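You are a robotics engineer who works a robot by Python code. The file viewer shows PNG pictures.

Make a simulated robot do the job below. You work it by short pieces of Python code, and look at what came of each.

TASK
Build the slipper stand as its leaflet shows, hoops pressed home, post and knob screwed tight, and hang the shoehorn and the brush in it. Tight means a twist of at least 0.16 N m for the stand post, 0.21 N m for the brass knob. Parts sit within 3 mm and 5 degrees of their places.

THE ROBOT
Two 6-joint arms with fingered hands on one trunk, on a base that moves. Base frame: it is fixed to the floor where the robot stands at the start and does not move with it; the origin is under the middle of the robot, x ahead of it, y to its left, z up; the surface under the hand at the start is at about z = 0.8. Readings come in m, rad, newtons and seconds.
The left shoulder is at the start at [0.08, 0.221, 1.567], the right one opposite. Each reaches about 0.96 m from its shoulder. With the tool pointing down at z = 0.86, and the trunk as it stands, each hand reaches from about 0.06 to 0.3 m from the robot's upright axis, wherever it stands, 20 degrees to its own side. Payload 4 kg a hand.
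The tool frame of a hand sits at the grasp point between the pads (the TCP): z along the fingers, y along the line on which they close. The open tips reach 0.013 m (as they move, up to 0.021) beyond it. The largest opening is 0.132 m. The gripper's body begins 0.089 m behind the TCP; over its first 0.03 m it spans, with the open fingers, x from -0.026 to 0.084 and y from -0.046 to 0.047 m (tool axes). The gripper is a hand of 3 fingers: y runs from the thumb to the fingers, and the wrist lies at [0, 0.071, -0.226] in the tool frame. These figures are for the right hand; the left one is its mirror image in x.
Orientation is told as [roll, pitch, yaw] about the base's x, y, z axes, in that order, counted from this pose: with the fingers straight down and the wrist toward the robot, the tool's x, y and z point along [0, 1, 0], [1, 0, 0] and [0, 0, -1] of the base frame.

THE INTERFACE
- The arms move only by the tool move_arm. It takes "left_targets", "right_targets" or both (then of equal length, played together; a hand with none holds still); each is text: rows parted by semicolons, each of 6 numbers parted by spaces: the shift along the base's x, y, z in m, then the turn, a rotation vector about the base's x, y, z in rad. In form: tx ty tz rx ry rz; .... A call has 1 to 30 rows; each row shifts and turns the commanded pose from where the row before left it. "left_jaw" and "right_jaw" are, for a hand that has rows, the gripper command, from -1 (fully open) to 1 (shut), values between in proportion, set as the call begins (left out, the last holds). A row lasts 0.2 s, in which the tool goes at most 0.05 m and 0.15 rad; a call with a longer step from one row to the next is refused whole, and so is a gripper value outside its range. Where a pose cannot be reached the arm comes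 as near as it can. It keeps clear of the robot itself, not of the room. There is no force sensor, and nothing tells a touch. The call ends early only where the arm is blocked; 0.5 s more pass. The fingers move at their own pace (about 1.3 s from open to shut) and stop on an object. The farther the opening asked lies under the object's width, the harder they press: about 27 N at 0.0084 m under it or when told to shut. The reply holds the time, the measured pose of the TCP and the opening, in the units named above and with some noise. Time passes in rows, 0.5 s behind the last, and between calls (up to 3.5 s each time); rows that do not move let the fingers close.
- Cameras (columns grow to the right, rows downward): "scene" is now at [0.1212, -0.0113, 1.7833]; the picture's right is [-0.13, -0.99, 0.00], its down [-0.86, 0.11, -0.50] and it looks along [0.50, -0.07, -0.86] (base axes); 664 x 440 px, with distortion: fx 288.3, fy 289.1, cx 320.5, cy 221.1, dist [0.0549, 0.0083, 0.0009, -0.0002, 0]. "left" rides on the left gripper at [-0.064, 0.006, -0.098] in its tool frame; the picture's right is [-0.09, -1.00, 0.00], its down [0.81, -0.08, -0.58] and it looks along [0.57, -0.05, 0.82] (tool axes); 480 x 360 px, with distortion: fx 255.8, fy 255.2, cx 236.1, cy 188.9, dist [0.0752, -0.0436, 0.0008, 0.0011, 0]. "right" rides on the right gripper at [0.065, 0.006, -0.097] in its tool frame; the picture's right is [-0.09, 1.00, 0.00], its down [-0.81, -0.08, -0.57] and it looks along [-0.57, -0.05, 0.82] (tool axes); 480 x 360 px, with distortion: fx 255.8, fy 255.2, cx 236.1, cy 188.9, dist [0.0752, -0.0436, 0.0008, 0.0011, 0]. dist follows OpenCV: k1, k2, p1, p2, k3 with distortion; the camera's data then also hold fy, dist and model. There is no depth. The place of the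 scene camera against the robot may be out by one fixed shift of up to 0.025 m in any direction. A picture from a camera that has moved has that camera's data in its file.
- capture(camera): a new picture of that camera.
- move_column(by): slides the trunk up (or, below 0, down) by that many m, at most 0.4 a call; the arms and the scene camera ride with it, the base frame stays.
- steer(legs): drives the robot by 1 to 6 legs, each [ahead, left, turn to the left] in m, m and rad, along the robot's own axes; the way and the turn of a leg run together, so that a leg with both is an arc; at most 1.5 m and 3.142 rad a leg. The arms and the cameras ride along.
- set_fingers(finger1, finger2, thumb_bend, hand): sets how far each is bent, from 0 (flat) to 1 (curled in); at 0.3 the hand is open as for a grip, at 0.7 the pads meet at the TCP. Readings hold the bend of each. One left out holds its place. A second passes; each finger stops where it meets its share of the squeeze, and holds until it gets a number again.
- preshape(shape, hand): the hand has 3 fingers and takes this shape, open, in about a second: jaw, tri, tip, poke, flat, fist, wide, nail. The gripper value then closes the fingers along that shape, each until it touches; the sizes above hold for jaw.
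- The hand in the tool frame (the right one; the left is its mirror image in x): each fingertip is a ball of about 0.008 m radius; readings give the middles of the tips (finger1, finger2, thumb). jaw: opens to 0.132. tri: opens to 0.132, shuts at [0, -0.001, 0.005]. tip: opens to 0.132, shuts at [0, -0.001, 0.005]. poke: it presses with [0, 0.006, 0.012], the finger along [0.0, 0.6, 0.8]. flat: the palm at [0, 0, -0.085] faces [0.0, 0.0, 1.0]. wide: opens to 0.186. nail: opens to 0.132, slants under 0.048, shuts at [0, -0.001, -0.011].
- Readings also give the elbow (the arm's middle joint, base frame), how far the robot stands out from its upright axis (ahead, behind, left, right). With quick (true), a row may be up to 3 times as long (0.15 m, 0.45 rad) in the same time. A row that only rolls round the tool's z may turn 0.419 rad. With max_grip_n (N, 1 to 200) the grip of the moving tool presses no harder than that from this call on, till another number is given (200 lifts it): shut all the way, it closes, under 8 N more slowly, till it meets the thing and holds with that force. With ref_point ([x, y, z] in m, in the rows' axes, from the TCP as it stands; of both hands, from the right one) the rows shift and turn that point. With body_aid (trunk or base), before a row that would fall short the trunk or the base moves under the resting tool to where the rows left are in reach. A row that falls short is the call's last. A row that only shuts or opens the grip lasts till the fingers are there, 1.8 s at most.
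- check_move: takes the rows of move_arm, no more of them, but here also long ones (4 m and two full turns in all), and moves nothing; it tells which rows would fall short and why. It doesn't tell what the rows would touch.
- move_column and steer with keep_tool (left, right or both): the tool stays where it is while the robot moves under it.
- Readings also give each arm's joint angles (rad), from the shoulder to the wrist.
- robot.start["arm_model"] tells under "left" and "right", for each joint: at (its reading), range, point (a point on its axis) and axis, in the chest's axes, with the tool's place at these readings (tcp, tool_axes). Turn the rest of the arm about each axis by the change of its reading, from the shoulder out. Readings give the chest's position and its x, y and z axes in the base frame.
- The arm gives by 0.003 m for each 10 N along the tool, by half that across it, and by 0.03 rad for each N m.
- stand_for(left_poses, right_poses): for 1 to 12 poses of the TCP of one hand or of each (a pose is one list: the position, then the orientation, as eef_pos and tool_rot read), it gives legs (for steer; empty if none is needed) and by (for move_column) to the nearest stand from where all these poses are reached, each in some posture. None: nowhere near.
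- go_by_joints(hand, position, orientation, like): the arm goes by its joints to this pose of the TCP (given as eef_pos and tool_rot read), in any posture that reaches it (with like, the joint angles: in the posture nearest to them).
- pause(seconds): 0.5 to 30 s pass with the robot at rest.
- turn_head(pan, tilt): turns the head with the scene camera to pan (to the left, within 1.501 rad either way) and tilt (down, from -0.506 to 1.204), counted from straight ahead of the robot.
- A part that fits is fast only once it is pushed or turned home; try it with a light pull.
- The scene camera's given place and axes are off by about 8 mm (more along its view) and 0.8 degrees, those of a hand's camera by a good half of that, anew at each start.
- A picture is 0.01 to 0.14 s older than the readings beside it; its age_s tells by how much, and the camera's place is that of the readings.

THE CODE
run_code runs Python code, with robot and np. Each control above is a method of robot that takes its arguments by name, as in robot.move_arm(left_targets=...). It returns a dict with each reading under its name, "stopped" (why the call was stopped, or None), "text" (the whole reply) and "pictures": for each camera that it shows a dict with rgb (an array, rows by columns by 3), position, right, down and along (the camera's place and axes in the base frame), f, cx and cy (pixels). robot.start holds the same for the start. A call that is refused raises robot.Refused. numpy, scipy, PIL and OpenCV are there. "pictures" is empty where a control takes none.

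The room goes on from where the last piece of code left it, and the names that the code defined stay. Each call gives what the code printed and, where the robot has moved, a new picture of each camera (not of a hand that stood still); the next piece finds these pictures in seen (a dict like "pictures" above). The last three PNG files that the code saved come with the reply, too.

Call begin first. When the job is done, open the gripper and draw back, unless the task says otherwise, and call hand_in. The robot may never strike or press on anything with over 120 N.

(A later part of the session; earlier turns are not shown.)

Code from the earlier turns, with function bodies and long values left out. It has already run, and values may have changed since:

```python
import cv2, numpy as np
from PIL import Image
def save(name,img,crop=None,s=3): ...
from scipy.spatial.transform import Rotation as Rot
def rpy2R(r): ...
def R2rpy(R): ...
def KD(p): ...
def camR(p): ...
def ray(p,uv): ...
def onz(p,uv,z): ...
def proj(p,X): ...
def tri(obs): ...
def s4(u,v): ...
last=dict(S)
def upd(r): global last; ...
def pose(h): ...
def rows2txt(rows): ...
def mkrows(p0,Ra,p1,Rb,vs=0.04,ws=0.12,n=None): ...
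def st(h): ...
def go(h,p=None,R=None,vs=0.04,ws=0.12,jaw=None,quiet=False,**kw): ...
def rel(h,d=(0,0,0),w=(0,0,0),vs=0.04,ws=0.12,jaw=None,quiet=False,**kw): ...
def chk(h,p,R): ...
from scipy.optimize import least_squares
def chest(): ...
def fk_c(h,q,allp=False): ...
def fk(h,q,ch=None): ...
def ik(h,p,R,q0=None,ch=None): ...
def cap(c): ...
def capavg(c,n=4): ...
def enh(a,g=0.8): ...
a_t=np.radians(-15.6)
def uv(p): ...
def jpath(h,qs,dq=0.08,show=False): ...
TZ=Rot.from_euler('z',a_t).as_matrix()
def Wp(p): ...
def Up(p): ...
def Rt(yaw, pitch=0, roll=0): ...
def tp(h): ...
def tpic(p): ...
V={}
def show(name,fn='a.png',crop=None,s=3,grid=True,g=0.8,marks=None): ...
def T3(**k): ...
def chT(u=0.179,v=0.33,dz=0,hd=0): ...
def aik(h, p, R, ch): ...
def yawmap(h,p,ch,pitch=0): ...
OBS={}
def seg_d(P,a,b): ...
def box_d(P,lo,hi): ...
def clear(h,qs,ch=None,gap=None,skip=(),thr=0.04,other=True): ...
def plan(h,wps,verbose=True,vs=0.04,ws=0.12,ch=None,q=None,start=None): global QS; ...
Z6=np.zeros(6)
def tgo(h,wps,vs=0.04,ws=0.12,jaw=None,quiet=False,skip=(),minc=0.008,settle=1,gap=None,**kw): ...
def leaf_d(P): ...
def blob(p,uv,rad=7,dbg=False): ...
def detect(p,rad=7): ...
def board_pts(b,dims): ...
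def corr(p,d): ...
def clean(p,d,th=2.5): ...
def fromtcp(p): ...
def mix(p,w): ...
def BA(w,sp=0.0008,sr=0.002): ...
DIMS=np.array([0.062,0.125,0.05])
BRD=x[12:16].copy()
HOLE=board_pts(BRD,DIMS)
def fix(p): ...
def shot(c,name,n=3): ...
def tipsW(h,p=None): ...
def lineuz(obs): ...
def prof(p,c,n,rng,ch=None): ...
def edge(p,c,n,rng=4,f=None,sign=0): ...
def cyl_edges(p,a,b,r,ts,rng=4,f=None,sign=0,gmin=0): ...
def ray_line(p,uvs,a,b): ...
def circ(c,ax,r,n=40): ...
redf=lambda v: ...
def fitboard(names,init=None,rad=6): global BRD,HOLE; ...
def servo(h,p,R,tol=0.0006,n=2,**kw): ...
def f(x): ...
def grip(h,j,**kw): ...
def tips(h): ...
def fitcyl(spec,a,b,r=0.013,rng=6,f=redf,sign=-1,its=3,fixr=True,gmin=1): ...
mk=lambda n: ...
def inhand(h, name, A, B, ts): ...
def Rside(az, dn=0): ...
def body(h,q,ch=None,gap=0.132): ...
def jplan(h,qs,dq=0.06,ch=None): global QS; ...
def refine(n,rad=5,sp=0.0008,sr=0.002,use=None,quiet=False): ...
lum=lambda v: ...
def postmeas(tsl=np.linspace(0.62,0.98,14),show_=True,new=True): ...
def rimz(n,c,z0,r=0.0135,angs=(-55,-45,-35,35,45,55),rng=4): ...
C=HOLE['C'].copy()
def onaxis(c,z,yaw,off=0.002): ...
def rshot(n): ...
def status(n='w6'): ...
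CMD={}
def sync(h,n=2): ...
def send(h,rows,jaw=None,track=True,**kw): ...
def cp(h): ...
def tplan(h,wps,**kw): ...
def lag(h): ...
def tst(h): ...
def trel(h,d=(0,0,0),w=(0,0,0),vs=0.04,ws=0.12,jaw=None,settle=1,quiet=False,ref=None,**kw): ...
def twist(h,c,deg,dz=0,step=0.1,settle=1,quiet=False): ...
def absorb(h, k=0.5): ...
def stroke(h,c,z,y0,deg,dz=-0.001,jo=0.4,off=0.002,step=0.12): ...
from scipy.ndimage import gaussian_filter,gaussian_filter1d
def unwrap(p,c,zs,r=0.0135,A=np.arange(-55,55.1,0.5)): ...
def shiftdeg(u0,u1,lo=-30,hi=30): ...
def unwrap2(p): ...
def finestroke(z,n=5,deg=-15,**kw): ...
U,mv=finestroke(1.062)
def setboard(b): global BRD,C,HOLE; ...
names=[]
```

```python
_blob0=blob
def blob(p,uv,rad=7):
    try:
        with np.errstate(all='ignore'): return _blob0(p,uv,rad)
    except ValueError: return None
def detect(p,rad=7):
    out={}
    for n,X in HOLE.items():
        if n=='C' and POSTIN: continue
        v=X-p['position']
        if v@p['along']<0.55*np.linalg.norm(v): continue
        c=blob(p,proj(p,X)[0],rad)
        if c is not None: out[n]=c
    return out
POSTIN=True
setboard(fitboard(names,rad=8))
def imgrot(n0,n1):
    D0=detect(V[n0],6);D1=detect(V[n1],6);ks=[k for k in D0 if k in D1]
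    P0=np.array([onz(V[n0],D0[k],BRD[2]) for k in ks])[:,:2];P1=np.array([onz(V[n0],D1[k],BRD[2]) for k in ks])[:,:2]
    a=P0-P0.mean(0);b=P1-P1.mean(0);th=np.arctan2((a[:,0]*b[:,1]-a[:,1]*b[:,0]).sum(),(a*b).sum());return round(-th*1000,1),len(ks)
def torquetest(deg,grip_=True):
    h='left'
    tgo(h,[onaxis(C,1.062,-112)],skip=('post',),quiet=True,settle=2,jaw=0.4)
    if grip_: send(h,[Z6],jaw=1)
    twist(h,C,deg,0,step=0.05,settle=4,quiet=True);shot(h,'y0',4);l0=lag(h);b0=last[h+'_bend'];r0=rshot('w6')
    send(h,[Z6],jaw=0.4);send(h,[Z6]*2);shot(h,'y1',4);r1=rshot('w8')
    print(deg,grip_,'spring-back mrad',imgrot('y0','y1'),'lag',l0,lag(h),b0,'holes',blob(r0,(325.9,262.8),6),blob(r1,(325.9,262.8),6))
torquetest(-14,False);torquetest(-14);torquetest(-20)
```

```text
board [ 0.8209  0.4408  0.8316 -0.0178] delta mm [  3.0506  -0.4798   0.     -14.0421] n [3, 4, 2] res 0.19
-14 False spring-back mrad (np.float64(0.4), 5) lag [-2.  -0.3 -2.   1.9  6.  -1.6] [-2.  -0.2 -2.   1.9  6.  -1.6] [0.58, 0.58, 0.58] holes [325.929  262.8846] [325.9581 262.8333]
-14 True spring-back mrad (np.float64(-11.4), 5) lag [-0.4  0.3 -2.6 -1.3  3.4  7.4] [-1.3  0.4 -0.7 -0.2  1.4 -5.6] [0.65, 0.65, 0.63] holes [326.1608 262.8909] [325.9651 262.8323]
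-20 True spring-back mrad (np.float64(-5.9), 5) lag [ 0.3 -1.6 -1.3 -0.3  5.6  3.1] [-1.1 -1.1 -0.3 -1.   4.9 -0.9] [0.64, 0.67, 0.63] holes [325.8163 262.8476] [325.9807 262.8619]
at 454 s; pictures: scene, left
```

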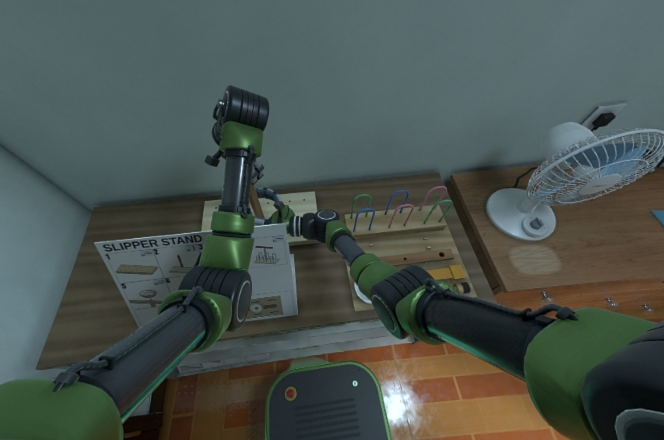

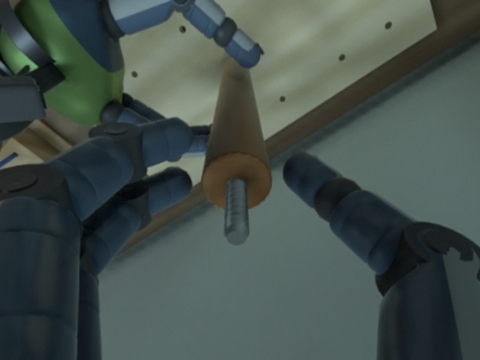

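```python
def send2(rl,rr,jl=None,jr=None,**kw):
    rl=[np.round(x,5) for x in rl];rr=[np.round(x,5) for x in rr]
    a=dict(left_targets=rows2txt(rl),right_targets=rows2txt(rr))
    if jl is not None: a['left_jaw']=jl
    if jr is not None: a['right_jaw']=jr
    r=upd(robot.move_arm(**a,**kw))
    for h,rows in(('left',rl),('right',rr)):
        p,R=CMD[h]
        for x in rows: p=p+x[:3];R=Rot.from_rotvec(x[3:]).as_matrix()@R
        CMD[h]=(p,R)
        if r.get('stopped') or 'out of reach' in r['text']: CMD[h]=pose(h);print('short',h)
    return r
def twistrows(h,c,deg,n):
    p=cp(h)[0];ref=np.array([c[0]-p[0],c[1]-p[1],0]);w=np.array([0,0,np.radians(deg)])
    P_=[ref-Rot.from_rotvec(w*i/n).apply(ref) for i in range(n+1)]
    return [np.r_[TZ@(P_[i+1]-P_[i]),w/n] for i in range(n)]
def sidepose(az,z=0.947):
    R=Rside(az);return np.array([C[0],C[1],z])-0.003*R[:,2],R
tplan('right',[sidepose(46),sidepose(34)])
tgo('right',[sidepose(46)],skip=('post',),settle=2,minc=0.005)
tgo('left',[onaxis(C,1.062,-112)],skip=('post',),settle=2,jaw=0.4)
def grain(n):
    s=shot('right',n,4);refine(n,quiet=True);return unwrap2(V[n])[0]
u0=grain('z0');shot('left','z1');b0=fitboard(['z1'])
send2([Z6],[Z6],1,1);send2([Z6],[Z6]);tips('left');tips('right')
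for i in range(2):
    send2(twistrows('left',C,-6,3)+[Z6]*3,twistrows('right',C,-6,3)+[Z6]*3);tst('left');tst('right');tips('left');tips('right')
    shot('left','z2');fitboard(['z2'],rad=9)
send2([Z6],[Z6],0.4,0.4);send2([Z6],[Z6])
shot('left','z2');b1=fitboard(['z2'],rad=9)
```

```text
plan rows 3 err 0.0000 margin 0.55 q [-0.4067  0.3256  0.      0.8122  1.9046 -0.9544 -0.5393] {'leaf': (np.float64(0.034), 'wrist', 2), 'rack': (np.float64(0.011), 'wrist', 0), 'post': (np.float64(0.005), 'finger', 2)}
near {'rack': (np.float64(0.011), 'wrist', 0)}
right t 455.0 uvz [0.8185 0.4394 0.9458] rpy [ 90.    0.2 -44. ] gap 0.0382 lag [-0.3  0.8 -1.2  2.9  2.7 -0.8]
left t 456.0 uvz [0.8205 0.4414 1.0612] rpy [  -0.3    0.2 -112.2] gap 0.0393 lag [-1.1 -1.2 -0.8  5.   4.4 -3.9]
board [ 0.8203  0.4412  0.8316 -0.0197] delta mm [-0.6609  0.4351  0.     -1.9312] n [3] res 0.04
  tips [[-0.0113, 0.0159, 0.0049], [0.0121, 0.0169, 0.0044], [0.0004, -0.0179, 0.0041]] [0.65, 0.65, 0.63] 0.0212
  tips [[0.0121, 0.0174, 0.0057], [-0.012, 0.0184, 0.0049], [0.0, -0.02, 0.0028]] [0.64, 0.64, 0.62] 0.0244
left t 460.4 uvz [0.8207 0.4428 1.0607] rpy [   0.1   -0.1 -117.7] gap 0.021 lag [-1.2  0.3 -1.3 -2.2  0.   4.8]
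right t 460.4 uvz [0.8194 0.4399 0.9451] rpy [ 89.8   0.1 -49.4] gap 0.0244 lag [ 0.8  1.  -1.9 -0.3  3.4  9.9]
  tips [[-0.0113, 0.0159, 0.0049], [0.0121, 0.0169, 0.0044], [0.0004, -0.0179, 0.0041]] [0.65, 0.65, 0.63] 0.021
  tips [[0.0119, 0.0188, 0.0046], [-0.0113, 0.0192, 0.005], [-0.0005, -0.0191, 0.0015]] [0.63, 0.63, 0.62] 0.0244
board [ 0.8215  0.4412  0.8316 -0.0191] delta mm [ 0.5746  0.3802  0.     -1.2914] n [5] res 0.08
left t 461.7 uvz [0.8212 0.4414 1.0611] rpy [  -0.2   -0.3 -123.3] gap 0.0208 lag [-0.8 -1.  -0.9 -2.8  6.7 11.5]
right t 461.7 uvz [0.8193 0.4403 0.9451] rpy [ 89.8   0.2 -55.3] gap 0.0243 lag [ 0.8  1.2 -1.9  0.3  4.8 12.7]
  tips [[-0.0118, 0.0165, 0.0046], [0.0121, 0.0158, 0.0033], [0.0004, -0.0179, 0.0041]] [0.65, 0.65, 0.63] 0.0208
  tips [[0.0116, 0.0188, 0.0059], [-0.0118, 0.0201, 0.0058], [-0.0005, -0.0191, 0.0015]] [0.63, 0.63, 0.62] 0.0243
board [ 0.8206  0.4408  0.8316 -0.0208] delta mm [-0.3166  0.0362  0.     -3.0292] n [5] res 0.07
board [ 0.8213  0.4415  0.8316 -0.0202] delta mm [ 0.3737  0.6945  0.     -2.3764] n [5] res 0.08
at 464 s; pictures: scene, right, left
```

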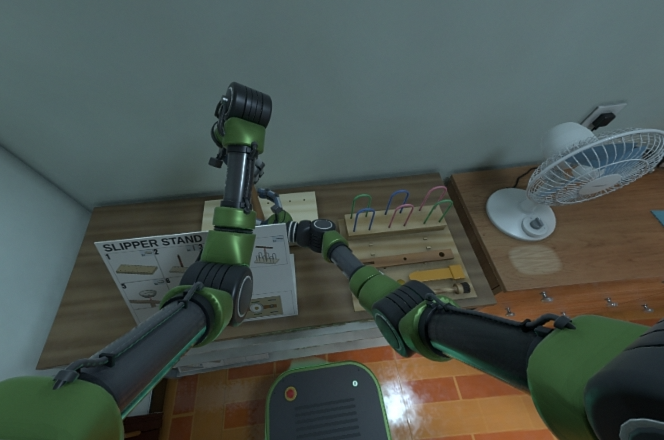

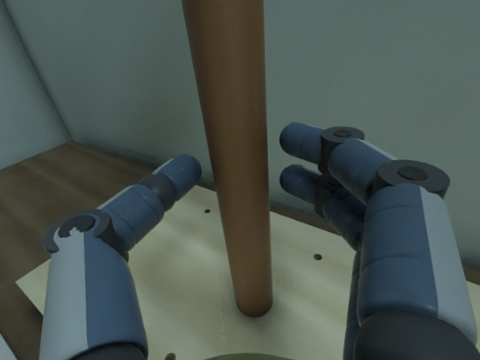

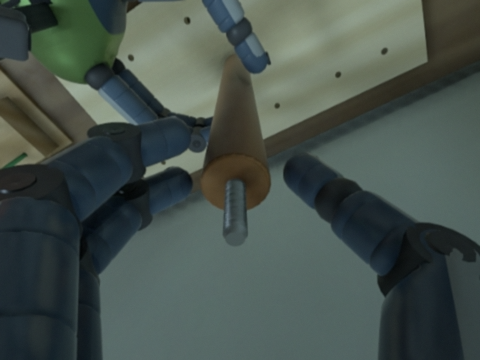

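```python
tgo('right',[sidepose(46)],skip=('post',),settle=2,minc=0.005)
u1=grain('z3');print('post turned',shiftdeg(u0,u1))
h='left'
tgo(h,[onaxis(C,1.062,-112)],skip=('post',),quiet=True,settle=2,jaw=0.4)
send(h,[Z6],jaw=1)
twist(h,C,-11,0,step=0.05,settle=4,quiet=True);shot(h,'y0',4);l0=lag(h)
send(h,[Z6],jaw=0.4);send(h,[Z6]*2);shot(h,'y1',4);print('spring-back',imgrot('y0','y1'),l0,lag(h))
u2=grain('z4');print('post turned',shiftdeg(u1,u2))
Image.fromarray(cv2.resize(np.clip(128+np.vstack([u0,u1,u2])*3000,0,255).astype(np.uint8),None,fx=3,fy=1.5)).save('a.png')
```

```text
near {'rack': (np.float64(0.011), 'wrist', 1)}
right t 465.1 uvz [0.8186 0.4383 0.9479] rpy [ 90.1   0.1 -44. ] gap 0.0401 lag [-0.2 -0.3  0.9  2.3 -0.8  0.2]
post turned (0.0, np.float64(0.85))
spring-back (np.float64(-9.3), 4) [-1.6 -1.  -2.2 -3.4  5.8 10. ] [ 0.4 -1.  -1.1  0.5  4.4  2. ]
post turned (0.5, np.float64(0.93))
at 471 s; pictures: scene, right, a.png
```

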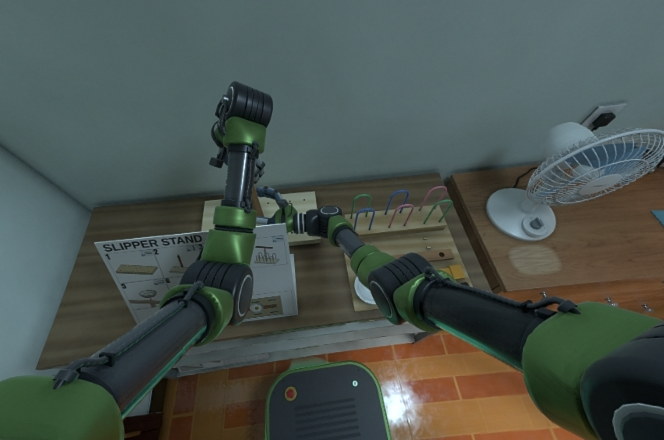

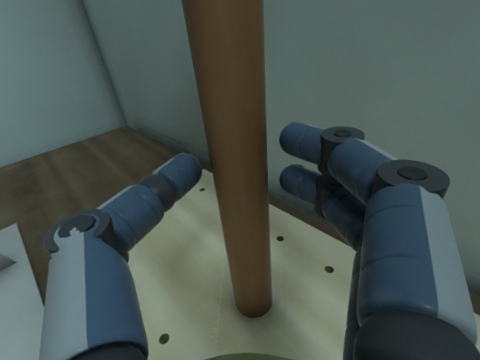

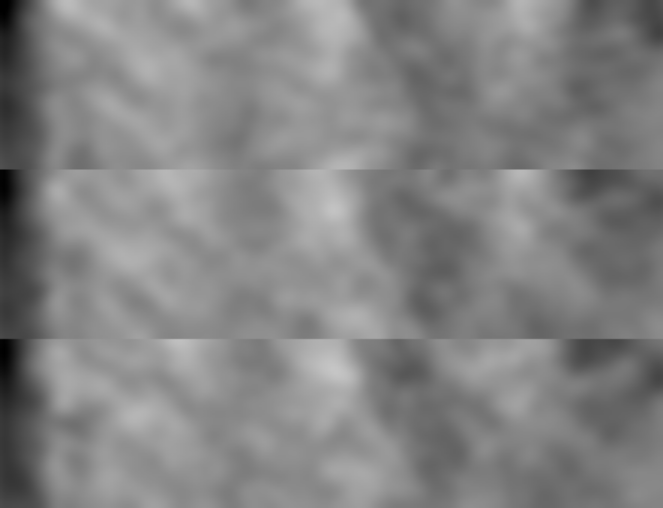

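```python
send('right',[Z6],jaw=0.1)
p,R=sidepose(44)
tgo('right',[(p-0.05*R[:,2]+[0,0,0.02],R)],skip=('post',),vs=0.02,minc=0.0)
tgo('right',[([0.77,0.31,1.06],Rside(42))],vs=0.03,minc=0.0)
tgo('left',[onaxis(C,1.14,-135)],skip=('post',),vs=0.025,jaw=0.0)
tgo('left',[([0.82,0.62,1.15],Rt(-150,0,-5))])
def hoop_pts(t,Rr=0.025,Hh=0.025,L=0.09):
    # t in [-2,2]: |t|<1 arch, beyond legs; origin at top of centreline, x along hoop, z up
    t=np.asarray(t,float);a=np.clip(t,-1,1)*np.pi/2
    return np.stack([Rr*np.sin(a),0*t,-Hh*(1-np.cos(a))-np.clip(abs(t)-1,0,None)*L],1)
RACK={'blueF':(0.7298,0.119),'pinkF':(0.7296,0.0043),'greenF':(0.7298,-0.111),'greenB':(0.7798,0.119),'blueB':(0.7798,0.0043),'pinkB':(0.7798,-0.111)}
def hoopW(top,tt,R=None,**k):
    R=np.array([[0,-1,0],[1,0,0],[0,0,1.]]) if R is None else R
    return np.array(top)+hoop_pts(tt,**k)@R.T
print(tri([(V['t4'],(755/3,717/3)),(V['q4'],(115.5,128))]),tri([(V['t4'],(1050/3,699/3)),(V['p2'],(327/3,925/3))]))
tt=np.linspace(-2,2,41)
mk=lambda n:np.vstack([proj(V[n],hoopW([*RACK[k],0.95],tt,L=0.083)) for k in RACK])
Image.fromarray(np.hstack([show('t4',None,(130,170,380,290),5,marks=mk('t4')),show('q4',None,(30,55,150,175),5,marks=mk('q4'))])).save('a.png')
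```

```text
near {'leaf': (np.float64(0.031), 'cam', 2), 'rack': (np.float64(0.0), 'wrist', 1)}
right t 473.2 uvz [0.7828 0.4037 0.9656] rpy [ 90.1   0.3 -45.8] gap 0.0594 lag [-0.  -0.3 -1.4  5.1  3.3  4.1]
Traceback (most recent call last):
  File "code69", line 5, in <module>
    tgo('right',[([0.77,0.31,1.06],Rside(42))],vs=0.03,minc=0.0)
    ~~~^^^^^^^^^^^^^^^^^^^^^^^^^^^^^^^^^^^^^^^^^^^^^^^^^^^^^^^^^
  File "code17", line 65, in tgo
    if any(v[0]<minc for v in cl.values()): raise RuntimeError('clearance %s'%cl)
                                            ^^^^^^^^^^^^^^^^^^^^^^^^^^^^^^^^^^^^^
RuntimeError: clearance {'leaf': (np.float64(0.027), 'cam', 0), 'rack': (np.float64(-0.001), 'wrist', 0)}
at 473 s; pictures: scene, right
```

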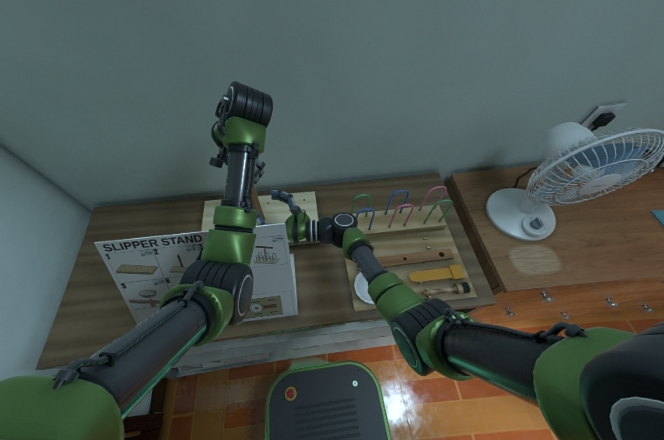

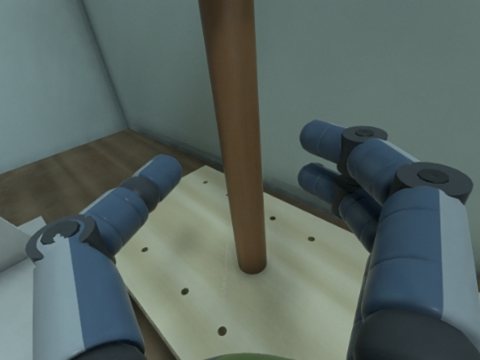

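```python
p,R=cp('right')
tgo('right',[(p+[0.005,0,0.08],R),([0.79,0.33,1.08],Rside(42))],vs=0.03,minc=0.0)
tgo('left',[onaxis(C,1.14,-135)],skip=('post',),vs=0.025,jaw=0.0)
tgo('left',[([0.82,0.62,1.15],Rt(-150,0,-5))])
def hoop_pts(t,Rr=0.025,Hh=0.025,L=0.09):
    t=np.asarray(t,float);a=np.clip(t,-1,1)*np.pi/2
    return np.stack([Rr*np.sin(a),0*t,-Hh*(1-np.cos(a))-np.clip(abs(t)-1,0,None)*L],1)
RACK={'blueF':(0.7298,0.119),'pinkF':(0.7296,0.0043),'greenF':(0.7298,-0.111),'greenB':(0.7798,0.119),'blueB':(0.7798,0.0043),'pinkB':(0.7798,-0.111)}
def hoopW(top,tt,R=None,**k):
    R=np.array([[0,-1,0],[1,0,0],[0,0,1.]]) if R is None else R
    return np.array(top)+hoop_pts(tt,**k)@R.T
print(tri([(V['t4'],(755/3,717/3)),(V['q4'],(115.5,128))]),tri([(V['t4'],(1050/3,699/3)),(V['p2'],(327/3,925/3))]))
tt=np.linspace(-2,2,41)
mk=lambda n:np.vstack([proj(V[n],hoopW([*RACK[k],0.95],tt,L=0.083)) for k in RACK])
Image.fromarray(np.hstack([show('t4',None,(130,170,380,290),5,marks=mk('t4')),show('q4',None,(30,55,150,175),5,marks=mk('q4'))])).save('a.png')
```

```text
Traceback (most recent call last):
  File "code70", line 3, in <module>
    tgo('right',[(p+[0.005,0,0.08],R),([0.79,0.33,1.08],Rside(42))],vs=0.03,minc=0.0)
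    ~~~^^^^^^^^^^^^^^^^^^^^^^^^^^^^^^^^^^^^^^^^^^^^^^^^^^^^^^^^^^^^^^^^^^^^^^^^^^^^^^
  File "code17", line 65, in tgo
    if any(v[0]<minc for v in cl.values()): raise RuntimeError('clearance %s'%cl)
                                            ^^^^^^^^^^^^^^^^^^^^^^^^^^^^^^^^^^^^^
RuntimeError: clearance {'leaf': (np.float64(-0.003), 'palm', 2), 'rack': (np.float64(0.007), 'wrist', 0), 'post': (np.float64(0.034), 'finger', 2), 'otherarm': (np.float64(0.011), 'finger', 3)}
at 473 s; pictures: none, as the robot has not moved
```

```python
tgo('left',[onaxis(C,1.14,-135)],skip=('post',),vs=0.025,jaw=0.0)
tgo('left',[([0.82,0.62,1.15],Rt(-150,0,-5))])
p,R=cp('right')
wps=[(p+[0.008,0,0.03],Rside(45)),([0.81,0.375,1.04],Rside(50)),([0.81,0.30,1.10],Rside(45))]
tplan('right',wps);tgo('right',wps,vs=0.02,minc=0.0)
def hoop_pts(t,Rr=0.025,Hh=0.025,L=0.09):
    t=np.asarray(t,float);a=np.clip(t,-1,1)*np.pi/2
    return np.stack([Rr*np.sin(a),0*t,-Hh*(1-np.cos(a))-np.clip(abs(t)-1,0,None)*L],1)
RACK={'blueF':(0.7298,0.119),'pinkF':(0.7296,0.0043),'greenF':(0.7298,-0.111),'greenB':(0.7798,0.119),'blueB':(0.7798,0.0043),'pinkB':(0.7798,-0.111)}
def hoopW(top,tt,R=None,**k):
    R=np.array([[0,-1,0],[1,0,0],[0,0,1.]]) if R is None else R
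    return np.array(top)+hoop_pts(tt,**k)@R.T
print(tri([(V['t4'],(755/3,717/3)),(V['q4'],(115.5,128))]),tri([(V['t4'],(1050/3,699/3)),(V['p2'],(327/3,925/3))]))
tt=np.linspace(-2,2,41)
mk=lambda n:np.vstack([proj(V[n],hoopW([*RACK[k],0.95],tt,L=0.083)) for k in RACK])
Image.fromarray(np.hstack([show('t4',None,(130,170,380,290),5,marks=mk('t4')),show('q4',None,(30,55,150,175),5,marks=mk('q4'))])).save('a.png')
```

```text
left t 474.5 uvz [0.8218 0.4404 1.1391] rpy [   0.1   -0.1 -134.9] gap 0.0655 lag [-0.5 -1.8 -0.9 -2.1  0.7  1.5]
near {'post': (np.float64(0.025), 'finger', 0)}
left t 476.2 uvz [0.8187 0.6192 1.1485] rpy [   4.2   -2.5 -150.1] gap 0.0655 lag [-1.4 -0.8 -1.5  1.7  0.3 -0.1]
plan rows 6 err 0.0000 margin 0.56 q [-0.0297  0.1667  0.      1.5053  1.5587 -1.4499  0.103 ] {'leaf': (np.float64(0.025), 'cam', 0), 'rack': (np.float64(-0.003), 'wrist', 1), 'post': (np.float64(0.028), 'finger', 1)}
Traceback (most recent call last):
  File "code71", line 6, in <module>
    tplan('right',wps);tgo('right',wps,vs=0.02,minc=0.0)
                       ~~~^^^^^^^^^^^^^^^^^^^^^^^^^^^^^^
  File "code17", line 65, in tgo
    if any(v[0]<minc for v in cl.values()): raise RuntimeError('clearance %s'%cl)
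                                            ^^^^^^^^^^^^^^^^^^^^^^^^^^^^^^^^^^^^^
RuntimeError: clearance {'leaf': (np.float64(0.025), 'cam', 1), 'rack': (np.float64(-0.004), 'wrist', 2), 'post': (np.float64(0.028), 'finger', 3)}
at 476 s; pictures: scene, left
```

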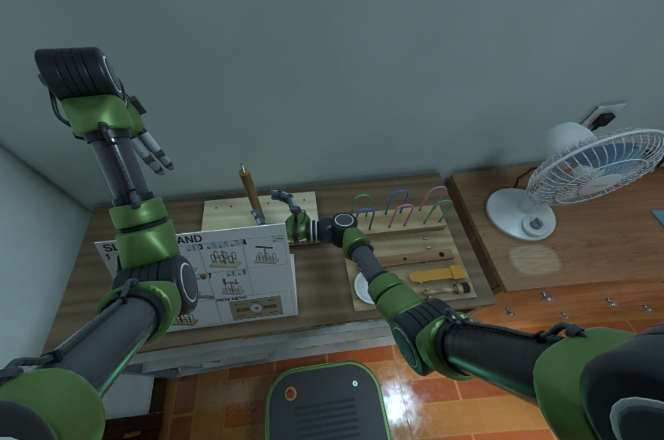

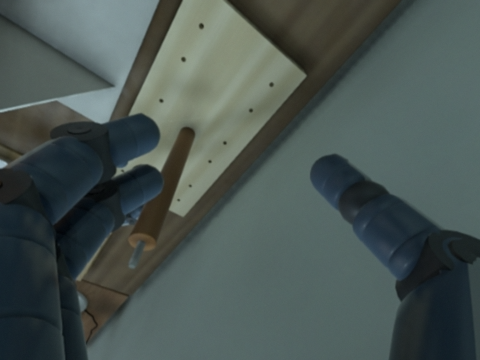

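```python
def hoop_pts(t,Rr=0.025,Hh=0.025,L=0.09):
    t=np.asarray(t,float);a=np.clip(t,-1,1)*np.pi/2
    return np.stack([Rr*np.sin(a),0*t,-Hh*(1-np.cos(a))-np.clip(abs(t)-1,0,None)*L],1)
RACK={'blueF':(0.7298,0.119),'pinkF':(0.7296,0.0043),'greenF':(0.7298,-0.111),'greenB':(0.7798,0.119),'blueB':(0.7798,0.0043),'pinkB':(0.7798,-0.111)}
RH0=np.array([[0,-1,0],[1,0,0],[0,0,1.]])
def hoopW(top,tt,R=None,**k):
    R=RH0 if R is None else R
    return np.array(top)+hoop_pts(tt,**k)@R.T
print(tri([(V['t4'],(755/3,717/3)),(V['q4'],(115.5,128))]),tri([(V['t4'],(1050/3,699/3)),(V['p2'],(327/3,925/3))]))
tt=np.linspace(-2,2,41)
mk=lambda n:np.vstack([proj(V[n],hoopW([*RACK[k],0.95],tt,L=0.083)) for k in RACK])
Image.fromarray(np.hstack([show('t4',None,(130,170,380,290),5,marks=mk('t4')),show('q4',None,(30,55,150,175),5,marks=mk('q4'))])).save('a.png')
```

```text
(array([0.7521, 0.0031, 0.9349]), [array([ 0. , -0.8]), array([-1.5,  0.2])]) (array([0.731 , 0.117 , 0.9641]), [array([ 0., -0.]), array([0., 0.])])
at 476 s; pictures: a.png
```

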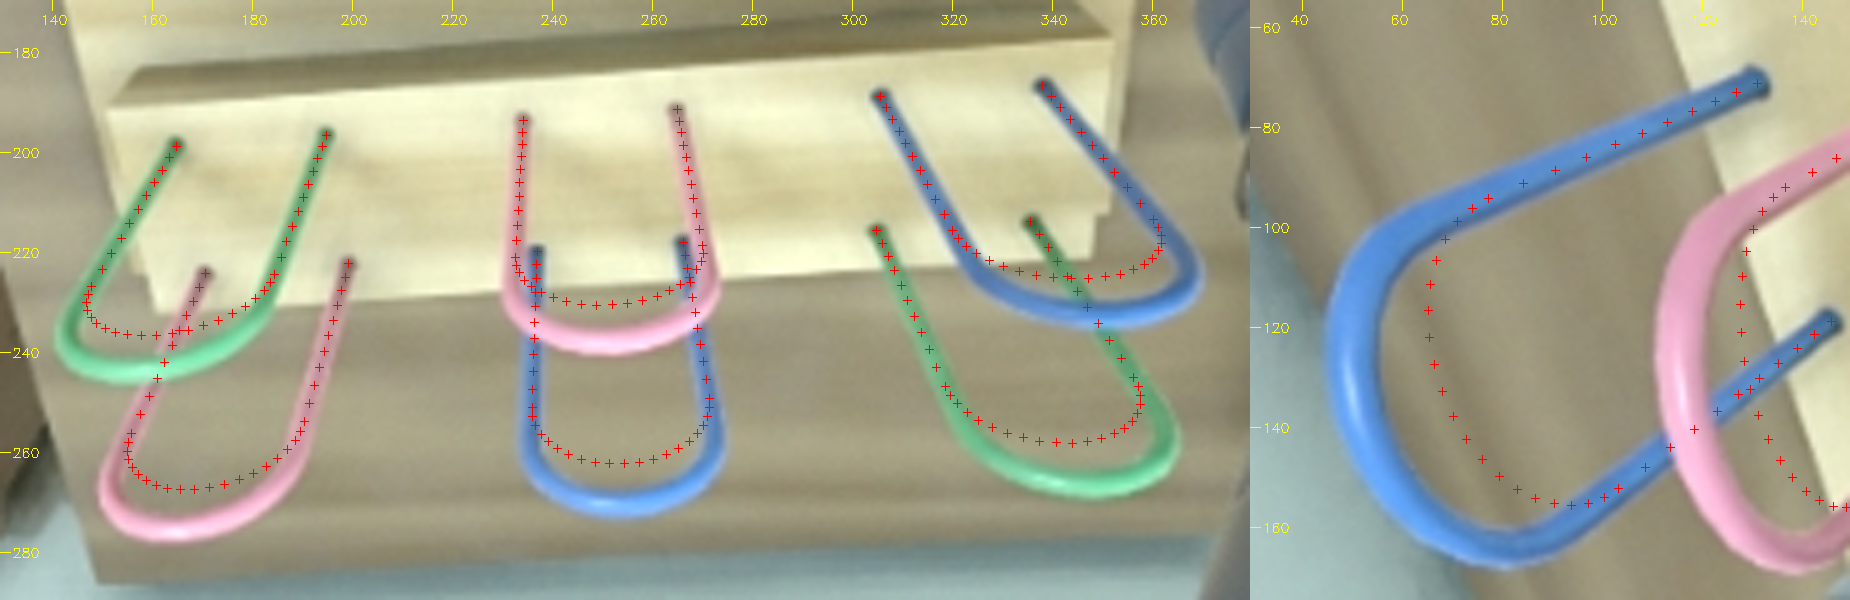

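```python
def cscore(v,col):
    R_,G_,B_=v[:,0],v[:,1],v[:,2];s=v.sum(1)+20
    return {'blue':(B_-0.75*R_-0.35*G_),'pink':(0.7*R_+0.45*B_-1.15*G_),'green':(G_-0.8*R_-0.35*B_)}[col]/s*3
def ridge(p,c,n,w,col,rng=4):
    H,Wd=p['rgb'].shape[:2];m=w+rng
    if not(m<c[0]<Wd-m-1 and m<c[1]<H-m-1): return None
    t,v=prof(p,c,n,m);s=gaussian_filter1d(cscore(v,col),2)
    inner=np.abs(t)<=rng;j=np.argmax(np.where(inner,s,-9));pk=s[j]
    if pk<{'blue':0.3,'pink':0.1,'green':0.12}[col]: return None
    bl,br=s[:j+1].min(),s[j:].min()
    if pk-max(bl,br)<0.1: return None
    i=j
    while i>0 and s[i]>(pk+bl)/2: i-=1
    k=j
    while k<len(s)-1 and s[k]>(pk+br)/2: k+=1
    tl=np.interp((pk+bl)/2,[s[i],s[i+1]],[t[i],t[i+1]]);tr=np.interp((pk+br)/2,[s[k],s[k-1]],[t[k],t[k-1]])
    if not(1.3*w-1<tr-tl<2.6*w+1.5): return None
    return c+n*(tl+tr)/2
def hoop_obs(p,pts,tang,col,rng):
    out=[]
    for i,(X,T) in enumerate(zip(pts,tang)):
        v=X-p['position']
        if v@p['along']<0.6*np.linalg.norm(v): continue
        c=proj(p,X)[0];d=proj(p,X+0.001*T)[0]-c
        if np.linalg.norm(d)<0.08: continue
        d/=np.linalg.norm(d);n=np.array([-d[1],d[0]]);w=0.003*256/(v@p['along'])
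        o=ridge(p,c,n,w,col,rng)
        if o is not None: out.append((i,o,n))
    return out
def fithoop(names,col,top,R=None,L=0.097,tt=None,free=None,rngs=(5,3,2.5),verbose=True,prior=None):
    # params: top shift(3), rotation about top(3), Rr, Hh
    R=RH0 if R is None else R;tt=np.r_[np.linspace(-1.95,-1.05,8),np.linspace(-0.95,0.95,13),np.linspace(1.05,1.95,8)] if tt is None else tt
    sg=np.array([0.01]*3+[0.1]*3+[1e-5,1e-5]) if prior is None else np.array(prior)
    def model(x,t): return hoopW(np.array(top)+x[:3],t,Rot.from_rotvec(x[3:6]).as_matrix()@R,Rr=HP[0]+x[6],Hh=HP[1]+x[7],L=L)
    x=np.zeros(8)
    for rng in rngs:
        P_=model(x,tt);T=model(x,tt+1e-3)-P_;T/=np.linalg.norm(T,axis=1)[:,None]
        O={n:hoop_obs(V[n],P_,T,col,rng) for n in names}
        def f(x):
            P_=model(x,tt);r=[x/sg*0.3]
            for n in names:
                if O[n]:
                    q=proj(V[n],P_[[o[0] for o in O[n]]]);r.append(((q-np.array([o[1] for o in O[n]]))*np.array([o[2] for o in O[n]])).sum(1))
            return np.concatenate(r)
        s=least_squares(f,x,x_scale=np.r_[[0.001]*3,[0.01]*3,0.001,0.001],loss='soft_l1',f_scale=0.5);x=s.x
    Rn=Rot.from_rotvec(x[3:6]).as_matrix()@R
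    if verbose: print(col,'top',np.array(top)+x[:3],'rot vs upright deg',np.degrees(Rot.from_matrix(Rn@RH0.T).as_rotvec()).round(1),'shape',(HP+x[6:]).round(4),'res',np.median(abs(s.fun[8:])).round(2),{n:len(o) for n,o in O.items()})
    return np.array(top)+x[:3],Rn,O
HP=np.array([0.025,0.025]);RK={}
for k,c in RACK.items():
    RK[k]=fithoop(['t1','t4','t5','p1','p2','q0','q4','q1','p8'],k[:-1],[*c,0.964],prior=[0.01]*3+[0.1]*3+[0.01,0.01])[:2]
mk=lambda n:np.vstack([proj(V[n],hoopW(RK[k][0],tt,RK[k][1],L=0.097)) for k in RACK])
Image.fromarray(np.hstack([show('t4',None,(130,170,380,290),5,marks=mk('t4')),show('q4',None,(30,55,150,175),5,marks=mk('q4'))])).save('a.png')
```

```text
blue top [0.7303 0.1196 0.9643] rot vs upright deg [-0.1 -0.1 -0.2] shape [0.0252 0.0257] res 0.27 {'t1': 3, 't4': 27, 't5': 13, 'p1': 10, 'p2': 26, 'q0': 26, 'q4': 27, 'q1': 21, 'p8': 23}
pink top [0.7297 0.0041 0.9653] rot vs upright deg [-0.1 -0.1 -0.3] shape [0.025  0.0256] res 0.21 {'t1': 29, 't4': 29, 't5': 24, 'p1': 17, 'p2': 2, 'q0': 23, 'q4': 29, 'q1': 16, 'p8': 10}
green top [ 0.7299 -0.1115  0.9644] rot vs upright deg [ 0.3  0.7 -3. ] shape [0.0248 0.0257] res 0.26 {'t1': 29, 't4': 29, 't5': 0, 'p1': 0, 'p2': 15, 'q0': 19, 'q4': 0, 'q1': 15, 'p8': 27}
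green top [0.7802 0.1193 0.9646] rot vs upright deg [-0.3  0.2 -0.1] shape [0.0251 0.0257] res 0.26 {'t1': 2, 't4': 28, 't5': 29, 'p1': 17, 'p2': 19, 'q0': 23, 'q4': 10, 'q1': 24, 'p8': 28}
blue top [0.7797 0.0041 0.9649] rot vs upright deg [-0.3  0.3 -0.1] shape [0.0249 0.0249] res 0.19 {'t1': 17, 't4': 23, 't5': 21, 'p1': 9, 'p2': 20, 'q0': 0, 'q4': 28, 'q1': 25, 'p8': 22}
pink top [ 0.7791 -0.1111  0.9645] rot vs upright deg [-0.2 -0.2 -1.3] shape [0.0249 0.025 ] res 0.17 {'t1': 17, 't4': 28, 't5': 9, 'p1': 0, 'p2': 13, 'q0': 27, 'q4': 0, 'q1': 25, 'p8': 21}
at 476 s; pictures: a.png
```

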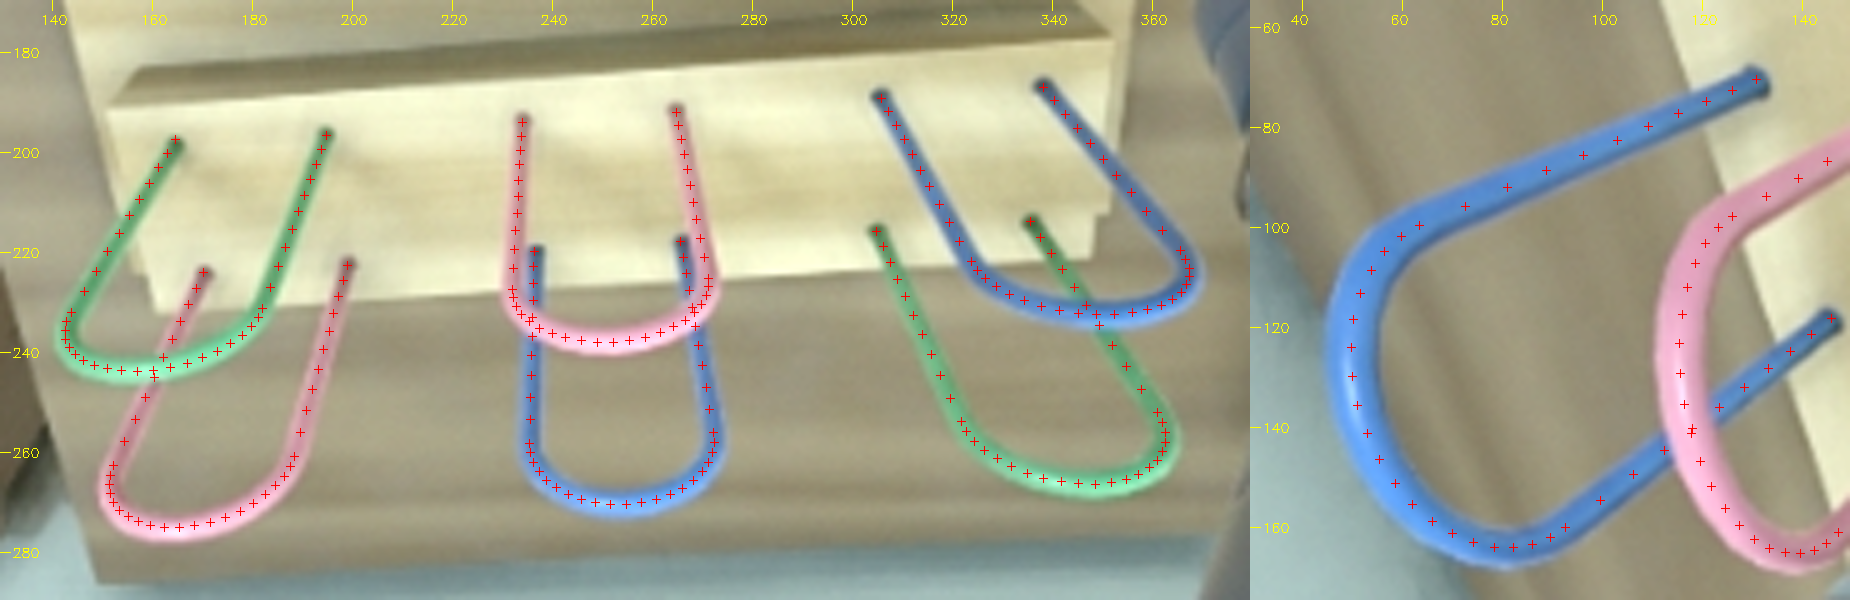

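```python
HOOPS={k:np.array([*RACK[k],0.9646]) for k in RACK}
def hoops_d(P,skip=()):
    d=np.full(len(P),9.)
    for k,top in HOOPS.items():
        if k in SKIPH: continue
        Q=hoopW(top,np.linspace(-2,2,49),L=0.1);d=np.minimum(d,np.linalg.norm(P[:,None]-Q[None],axis=2).min(1)-0.003)
    return d
SKIPH=set()
OBS['hoops']=hoops_d
OBS['rack']=lambda P:box_d(P,[0.715,-0.157,0.8],[0.795,0.165,0.843])
OBS['board']=lambda P:box_d(P,[0.724,0.252,0.8],[0.918,0.63,0.8316])
OBS['post']=lambda P:np.minimum(seg_d(P,[C[0],C[1],0.83],[C[0],C[1],1.062])-0.0135,seg_d(P,[C[0],C[1],1.06],[C[0],C[1],1.097])-0.004)
p,R=cp('right')
wps=[(p+[0.005,0,0.03],Rside(44)),([0.81,0.375,1.05],Rside(48)),([0.81,0.30,1.10],Rside(45)),([0.72,0.16,1.14],Rside(30))]
tplan('right',wps);tgo('right',wps,vs=0.02,minc=0.004)
qe,e,m=aik('right',[0.70,0.16,1.08],Rt(175),chest());print(qe,e)
rows=jplan('right',[qe],0.1)
```

```text
plan rows 11 err 0.0000 margin 0.50 q [ 0.2911 -0.1663  0.      1.992   1.555  -1.5103  0.2565] {'leaf': (np.float64(0.02), 'cam', 0), 'post': (np.float64(0.028), 'finger', 1), 'hoops': (np.float64(0.018), 'wrist', 1)}
near {'leaf': (np.float64(0.02), 'cam', 1), 'post': (np.float64(0.028), 'finger', 4), 'hoops': (np.float64(0.018), 'wrist', 3)}
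right t 481.5 uvz [0.7201 0.1609 1.1394] rpy [ 90.2   0.3 -60.1] gap 0.0594 lag [ 0.   0.8 -0.6  7.3 -0.7 -2.5]
[-0.234   0.1814  0.      2.1231 -0.2071 -1.6329 -2.9008] 7.731621859536537e-15
jplan rows 32 {'leaf': (np.float64(0.049), 'finger', 22)}
at 482 s; pictures: scene, right
```

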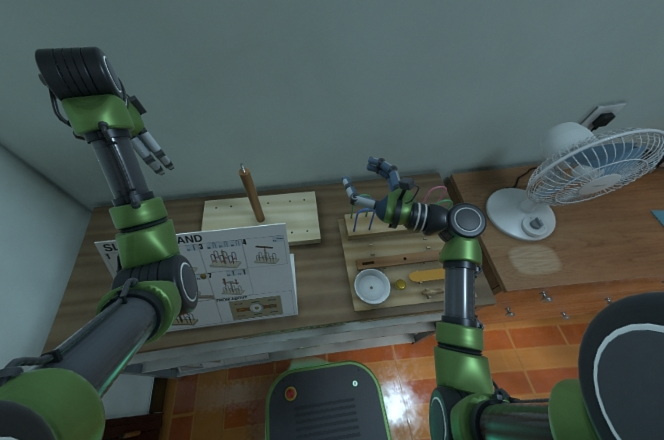

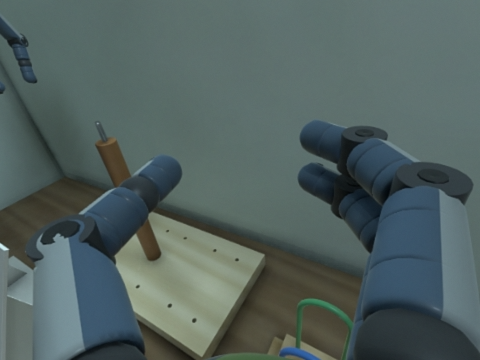

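```python
send('right',rows+[Z6]);tst('right')
def baseuv(): return Up(last['chest position'])
def drive(v=None,u=None,dz=None):
    c,Cm=chest();b=baseuv()
    dv=0 if v is None else v-b[1];du=0 if u is None else u-b[0];dzz=0 if dz is None else 1.5667+dz-b[2]
    for h in('left','right'):
        for t in np.linspace(0.1,1,10):
            for ch in((c+Wp([du*t,dv*t,max(dzz,0)]),Cm),(c+Wp([du,dv,dzz*t]) if dzz<0 else c+Wp([0,0,dzz*t]),Cm)):
                cl=clear(h,[last[h+'_joint angles']],ch,other=False,thr=0.012)
                if cl: raise RuntimeError('drive clearance %s %s %.1f'%(h,cl,t))
    if dzz>0.004: upd(robot.move_column(by=float(dzz)))
    if abs(dv)+abs(du)>0.004:
        hd=np.arctan2(Cm[1,0],Cm[0,0])-a_t;leg=[du*np.cos(hd)+dv*np.sin(hd),-du*np.sin(hd)+dv*np.cos(hd),0]
        upd(robot.steer(legs=[[float(x) for x in leg]]))
    if dzz<-0.004: upd(robot.move_column(by=float(dzz)))
    for h in('left','right'): sync(h,1)
    Cm=chest()[1];print('base',baseuv(),'heading',np.degrees(np.arctan2(Cm[1,0],Cm[0,0])-a_t).round(2))
drive(v=0.21)
tgo('right',[([0.80,0.25,1.02],Rt(172))],settle=2,jaw=0.3);shot('right','k0');print(absorb('right'))
tgo('left',[([0.84,0.60,1.13],Rt(-160,0,-5)),([0.84,0.60,0.99],Rt(-160,5,-5))],settle=2,jaw=-0.2);shot('left','k1');print(absorb('left'))
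fitboard(['k0']);fitboard(['k1']);setboard(fitboard(['k0','k1']))
```

```text
right t 489.2 uvz [0.7051 0.1596 1.0788] rpy [ -0.2  -0.2 174.9] gap 0.0594 lag [-0.8  1.1 -1.8 -1.3  3.5 -7.5]
base [0.1835 0.2105 1.4679] heading 0.28
right t 493.8 uvz [0.8014 0.2497 1.0189] rpy [  0.   -0.1 172. ] gap 0.0464 lag [ 1.3 -0.3 -1.1  0.1  1.  -0.7]
[ 0.5158 -0.1448 -1.3102 -0.2863  0.0817  0.0492]
Traceback (most recent call last):
  File "code75", line 21, in <module>
    tgo('left',[([0.84,0.60,1.13],Rt(-160,0,-5)),([0.84,0.60,0.99],Rt(-160,5,-5))],settle=2,jaw=-0.2);shot('left','k1');print(absorb('left'))
    ~~~^^^^^^^^^^^^^^^^^^^^^^^^^^^^^^^^^^^^^^^^^^^^^^^^^^^^^^^^^^^^^^^^^^^^^^^^^^^^^^^^^^^^^^^^^^^^^^
  File "code17", line 63, in tgo
    if e>0.004: raise RuntimeError('not reachable err %.4f margin %.2f'%(e,m))
                ^^^^^^^^^^^^^^^^^^^^^^^^^^^^^^^^^^^^^^^^^^^^^^^^^^^^^^^^^^^^^^
RuntimeError: not reachable err 0.0169 margin 0.00
at 494 s; pictures: scene, right, left
```

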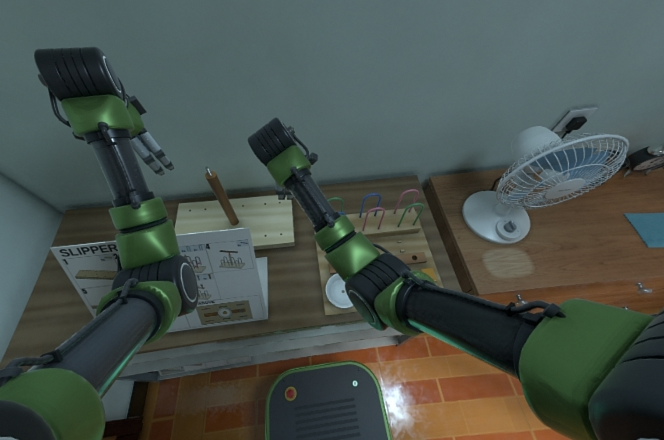

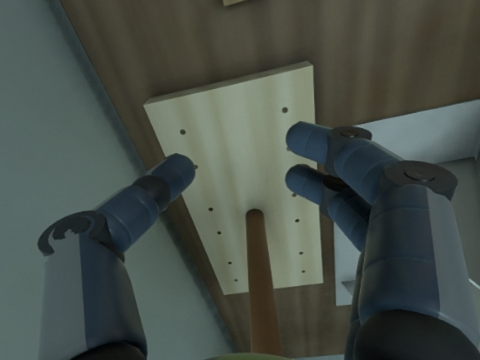

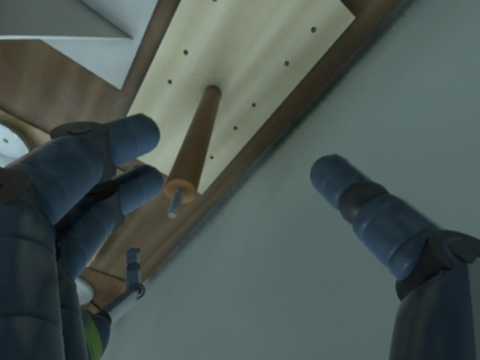

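```python
shot('left','k1');fitboard(['k0']);fitboard(['k1']);setboard(fitboard(['k0','k1']))
def hoop_pick_pose(k,pitch=0,dz=0):
    top=RK[k][0].copy();top[:2]=RACK[k];top[2]=0.9646;R=Rt(180,pitch)
    return top+[0,0,-0.0013+dz]-0.0047*R[:,2],R
k='blueF';p,R=hoop_pick_pose(k)
tgo('right',[(p+[0,0,0.06],R)],jaw=0.62,settle=2);print(absorb('right'))
SKIPH={k}
tgo('right',[(p+[0,0,0.022],R)],vs=0.015,settle=2);print(absorb('right'))
shot('right','h0');top,Rh,O=fithoop(['h0'],'blue',HOOPS[k],prior=[0.003,0.003,0.0005,0.01,0.01,0.01,1e-5,1e-5])
print(V['h0']['tool'][0],p)
show('h0','a.png',marks=np.vstack([proj(V['h0'],hoopW(top,tt,Rh,L=0.097)),proj(V['h0'],tipsW('right',V['h0']))]))
```

```text
board [ 0.8206  0.4411  0.8316 -0.0198] delta mm [-0.302   0.3228  0.     -1.975 ] n [9] res 0.09
board [ 0.8205  0.4405  0.8316 -0.0206] delta mm [-0.3954 -0.2989  0.     -2.7487] n [6] res 0.03
board [ 0.8206  0.4407  0.8316 -0.0202] delta mm [-0.3408 -0.0345  0.     -2.4019] n [9, 6] res 0.09
right t 495.4 uvz [0.73   0.1191 1.0275] rpy [ -0.1   0.1 179.8] gap 0.0254 lag [ 0.2  0.1 -0.5  2.  -2.  -4.3]
[-0.2239 -0.2951  0.0494  2.0476 -2.705  -4.0816]
near {'hoops': (np.float64(0.024), 'finger', 2)}
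right t 496.5 uvz [0.7311 0.1174 0.9898] rpy [  -0.1   -0.1 -179.9] gap 0.0254 lag [ 1.3 -1.5 -0.2  1.   2.   1.7]
[ 1.3567 -0.3444  0.4334  0.1696  1.2366  2.5745]
blue top [0.7307 0.1198 0.9646] rot vs upright deg [ 0.  -0.9 -1.1] shape [0.025 0.025] res 0.27 {'h0': 25}
[0.7312 0.1186 0.9904] [0.7298 0.119  0.968 ]
at 496 s; pictures: scene, right, a.png
```

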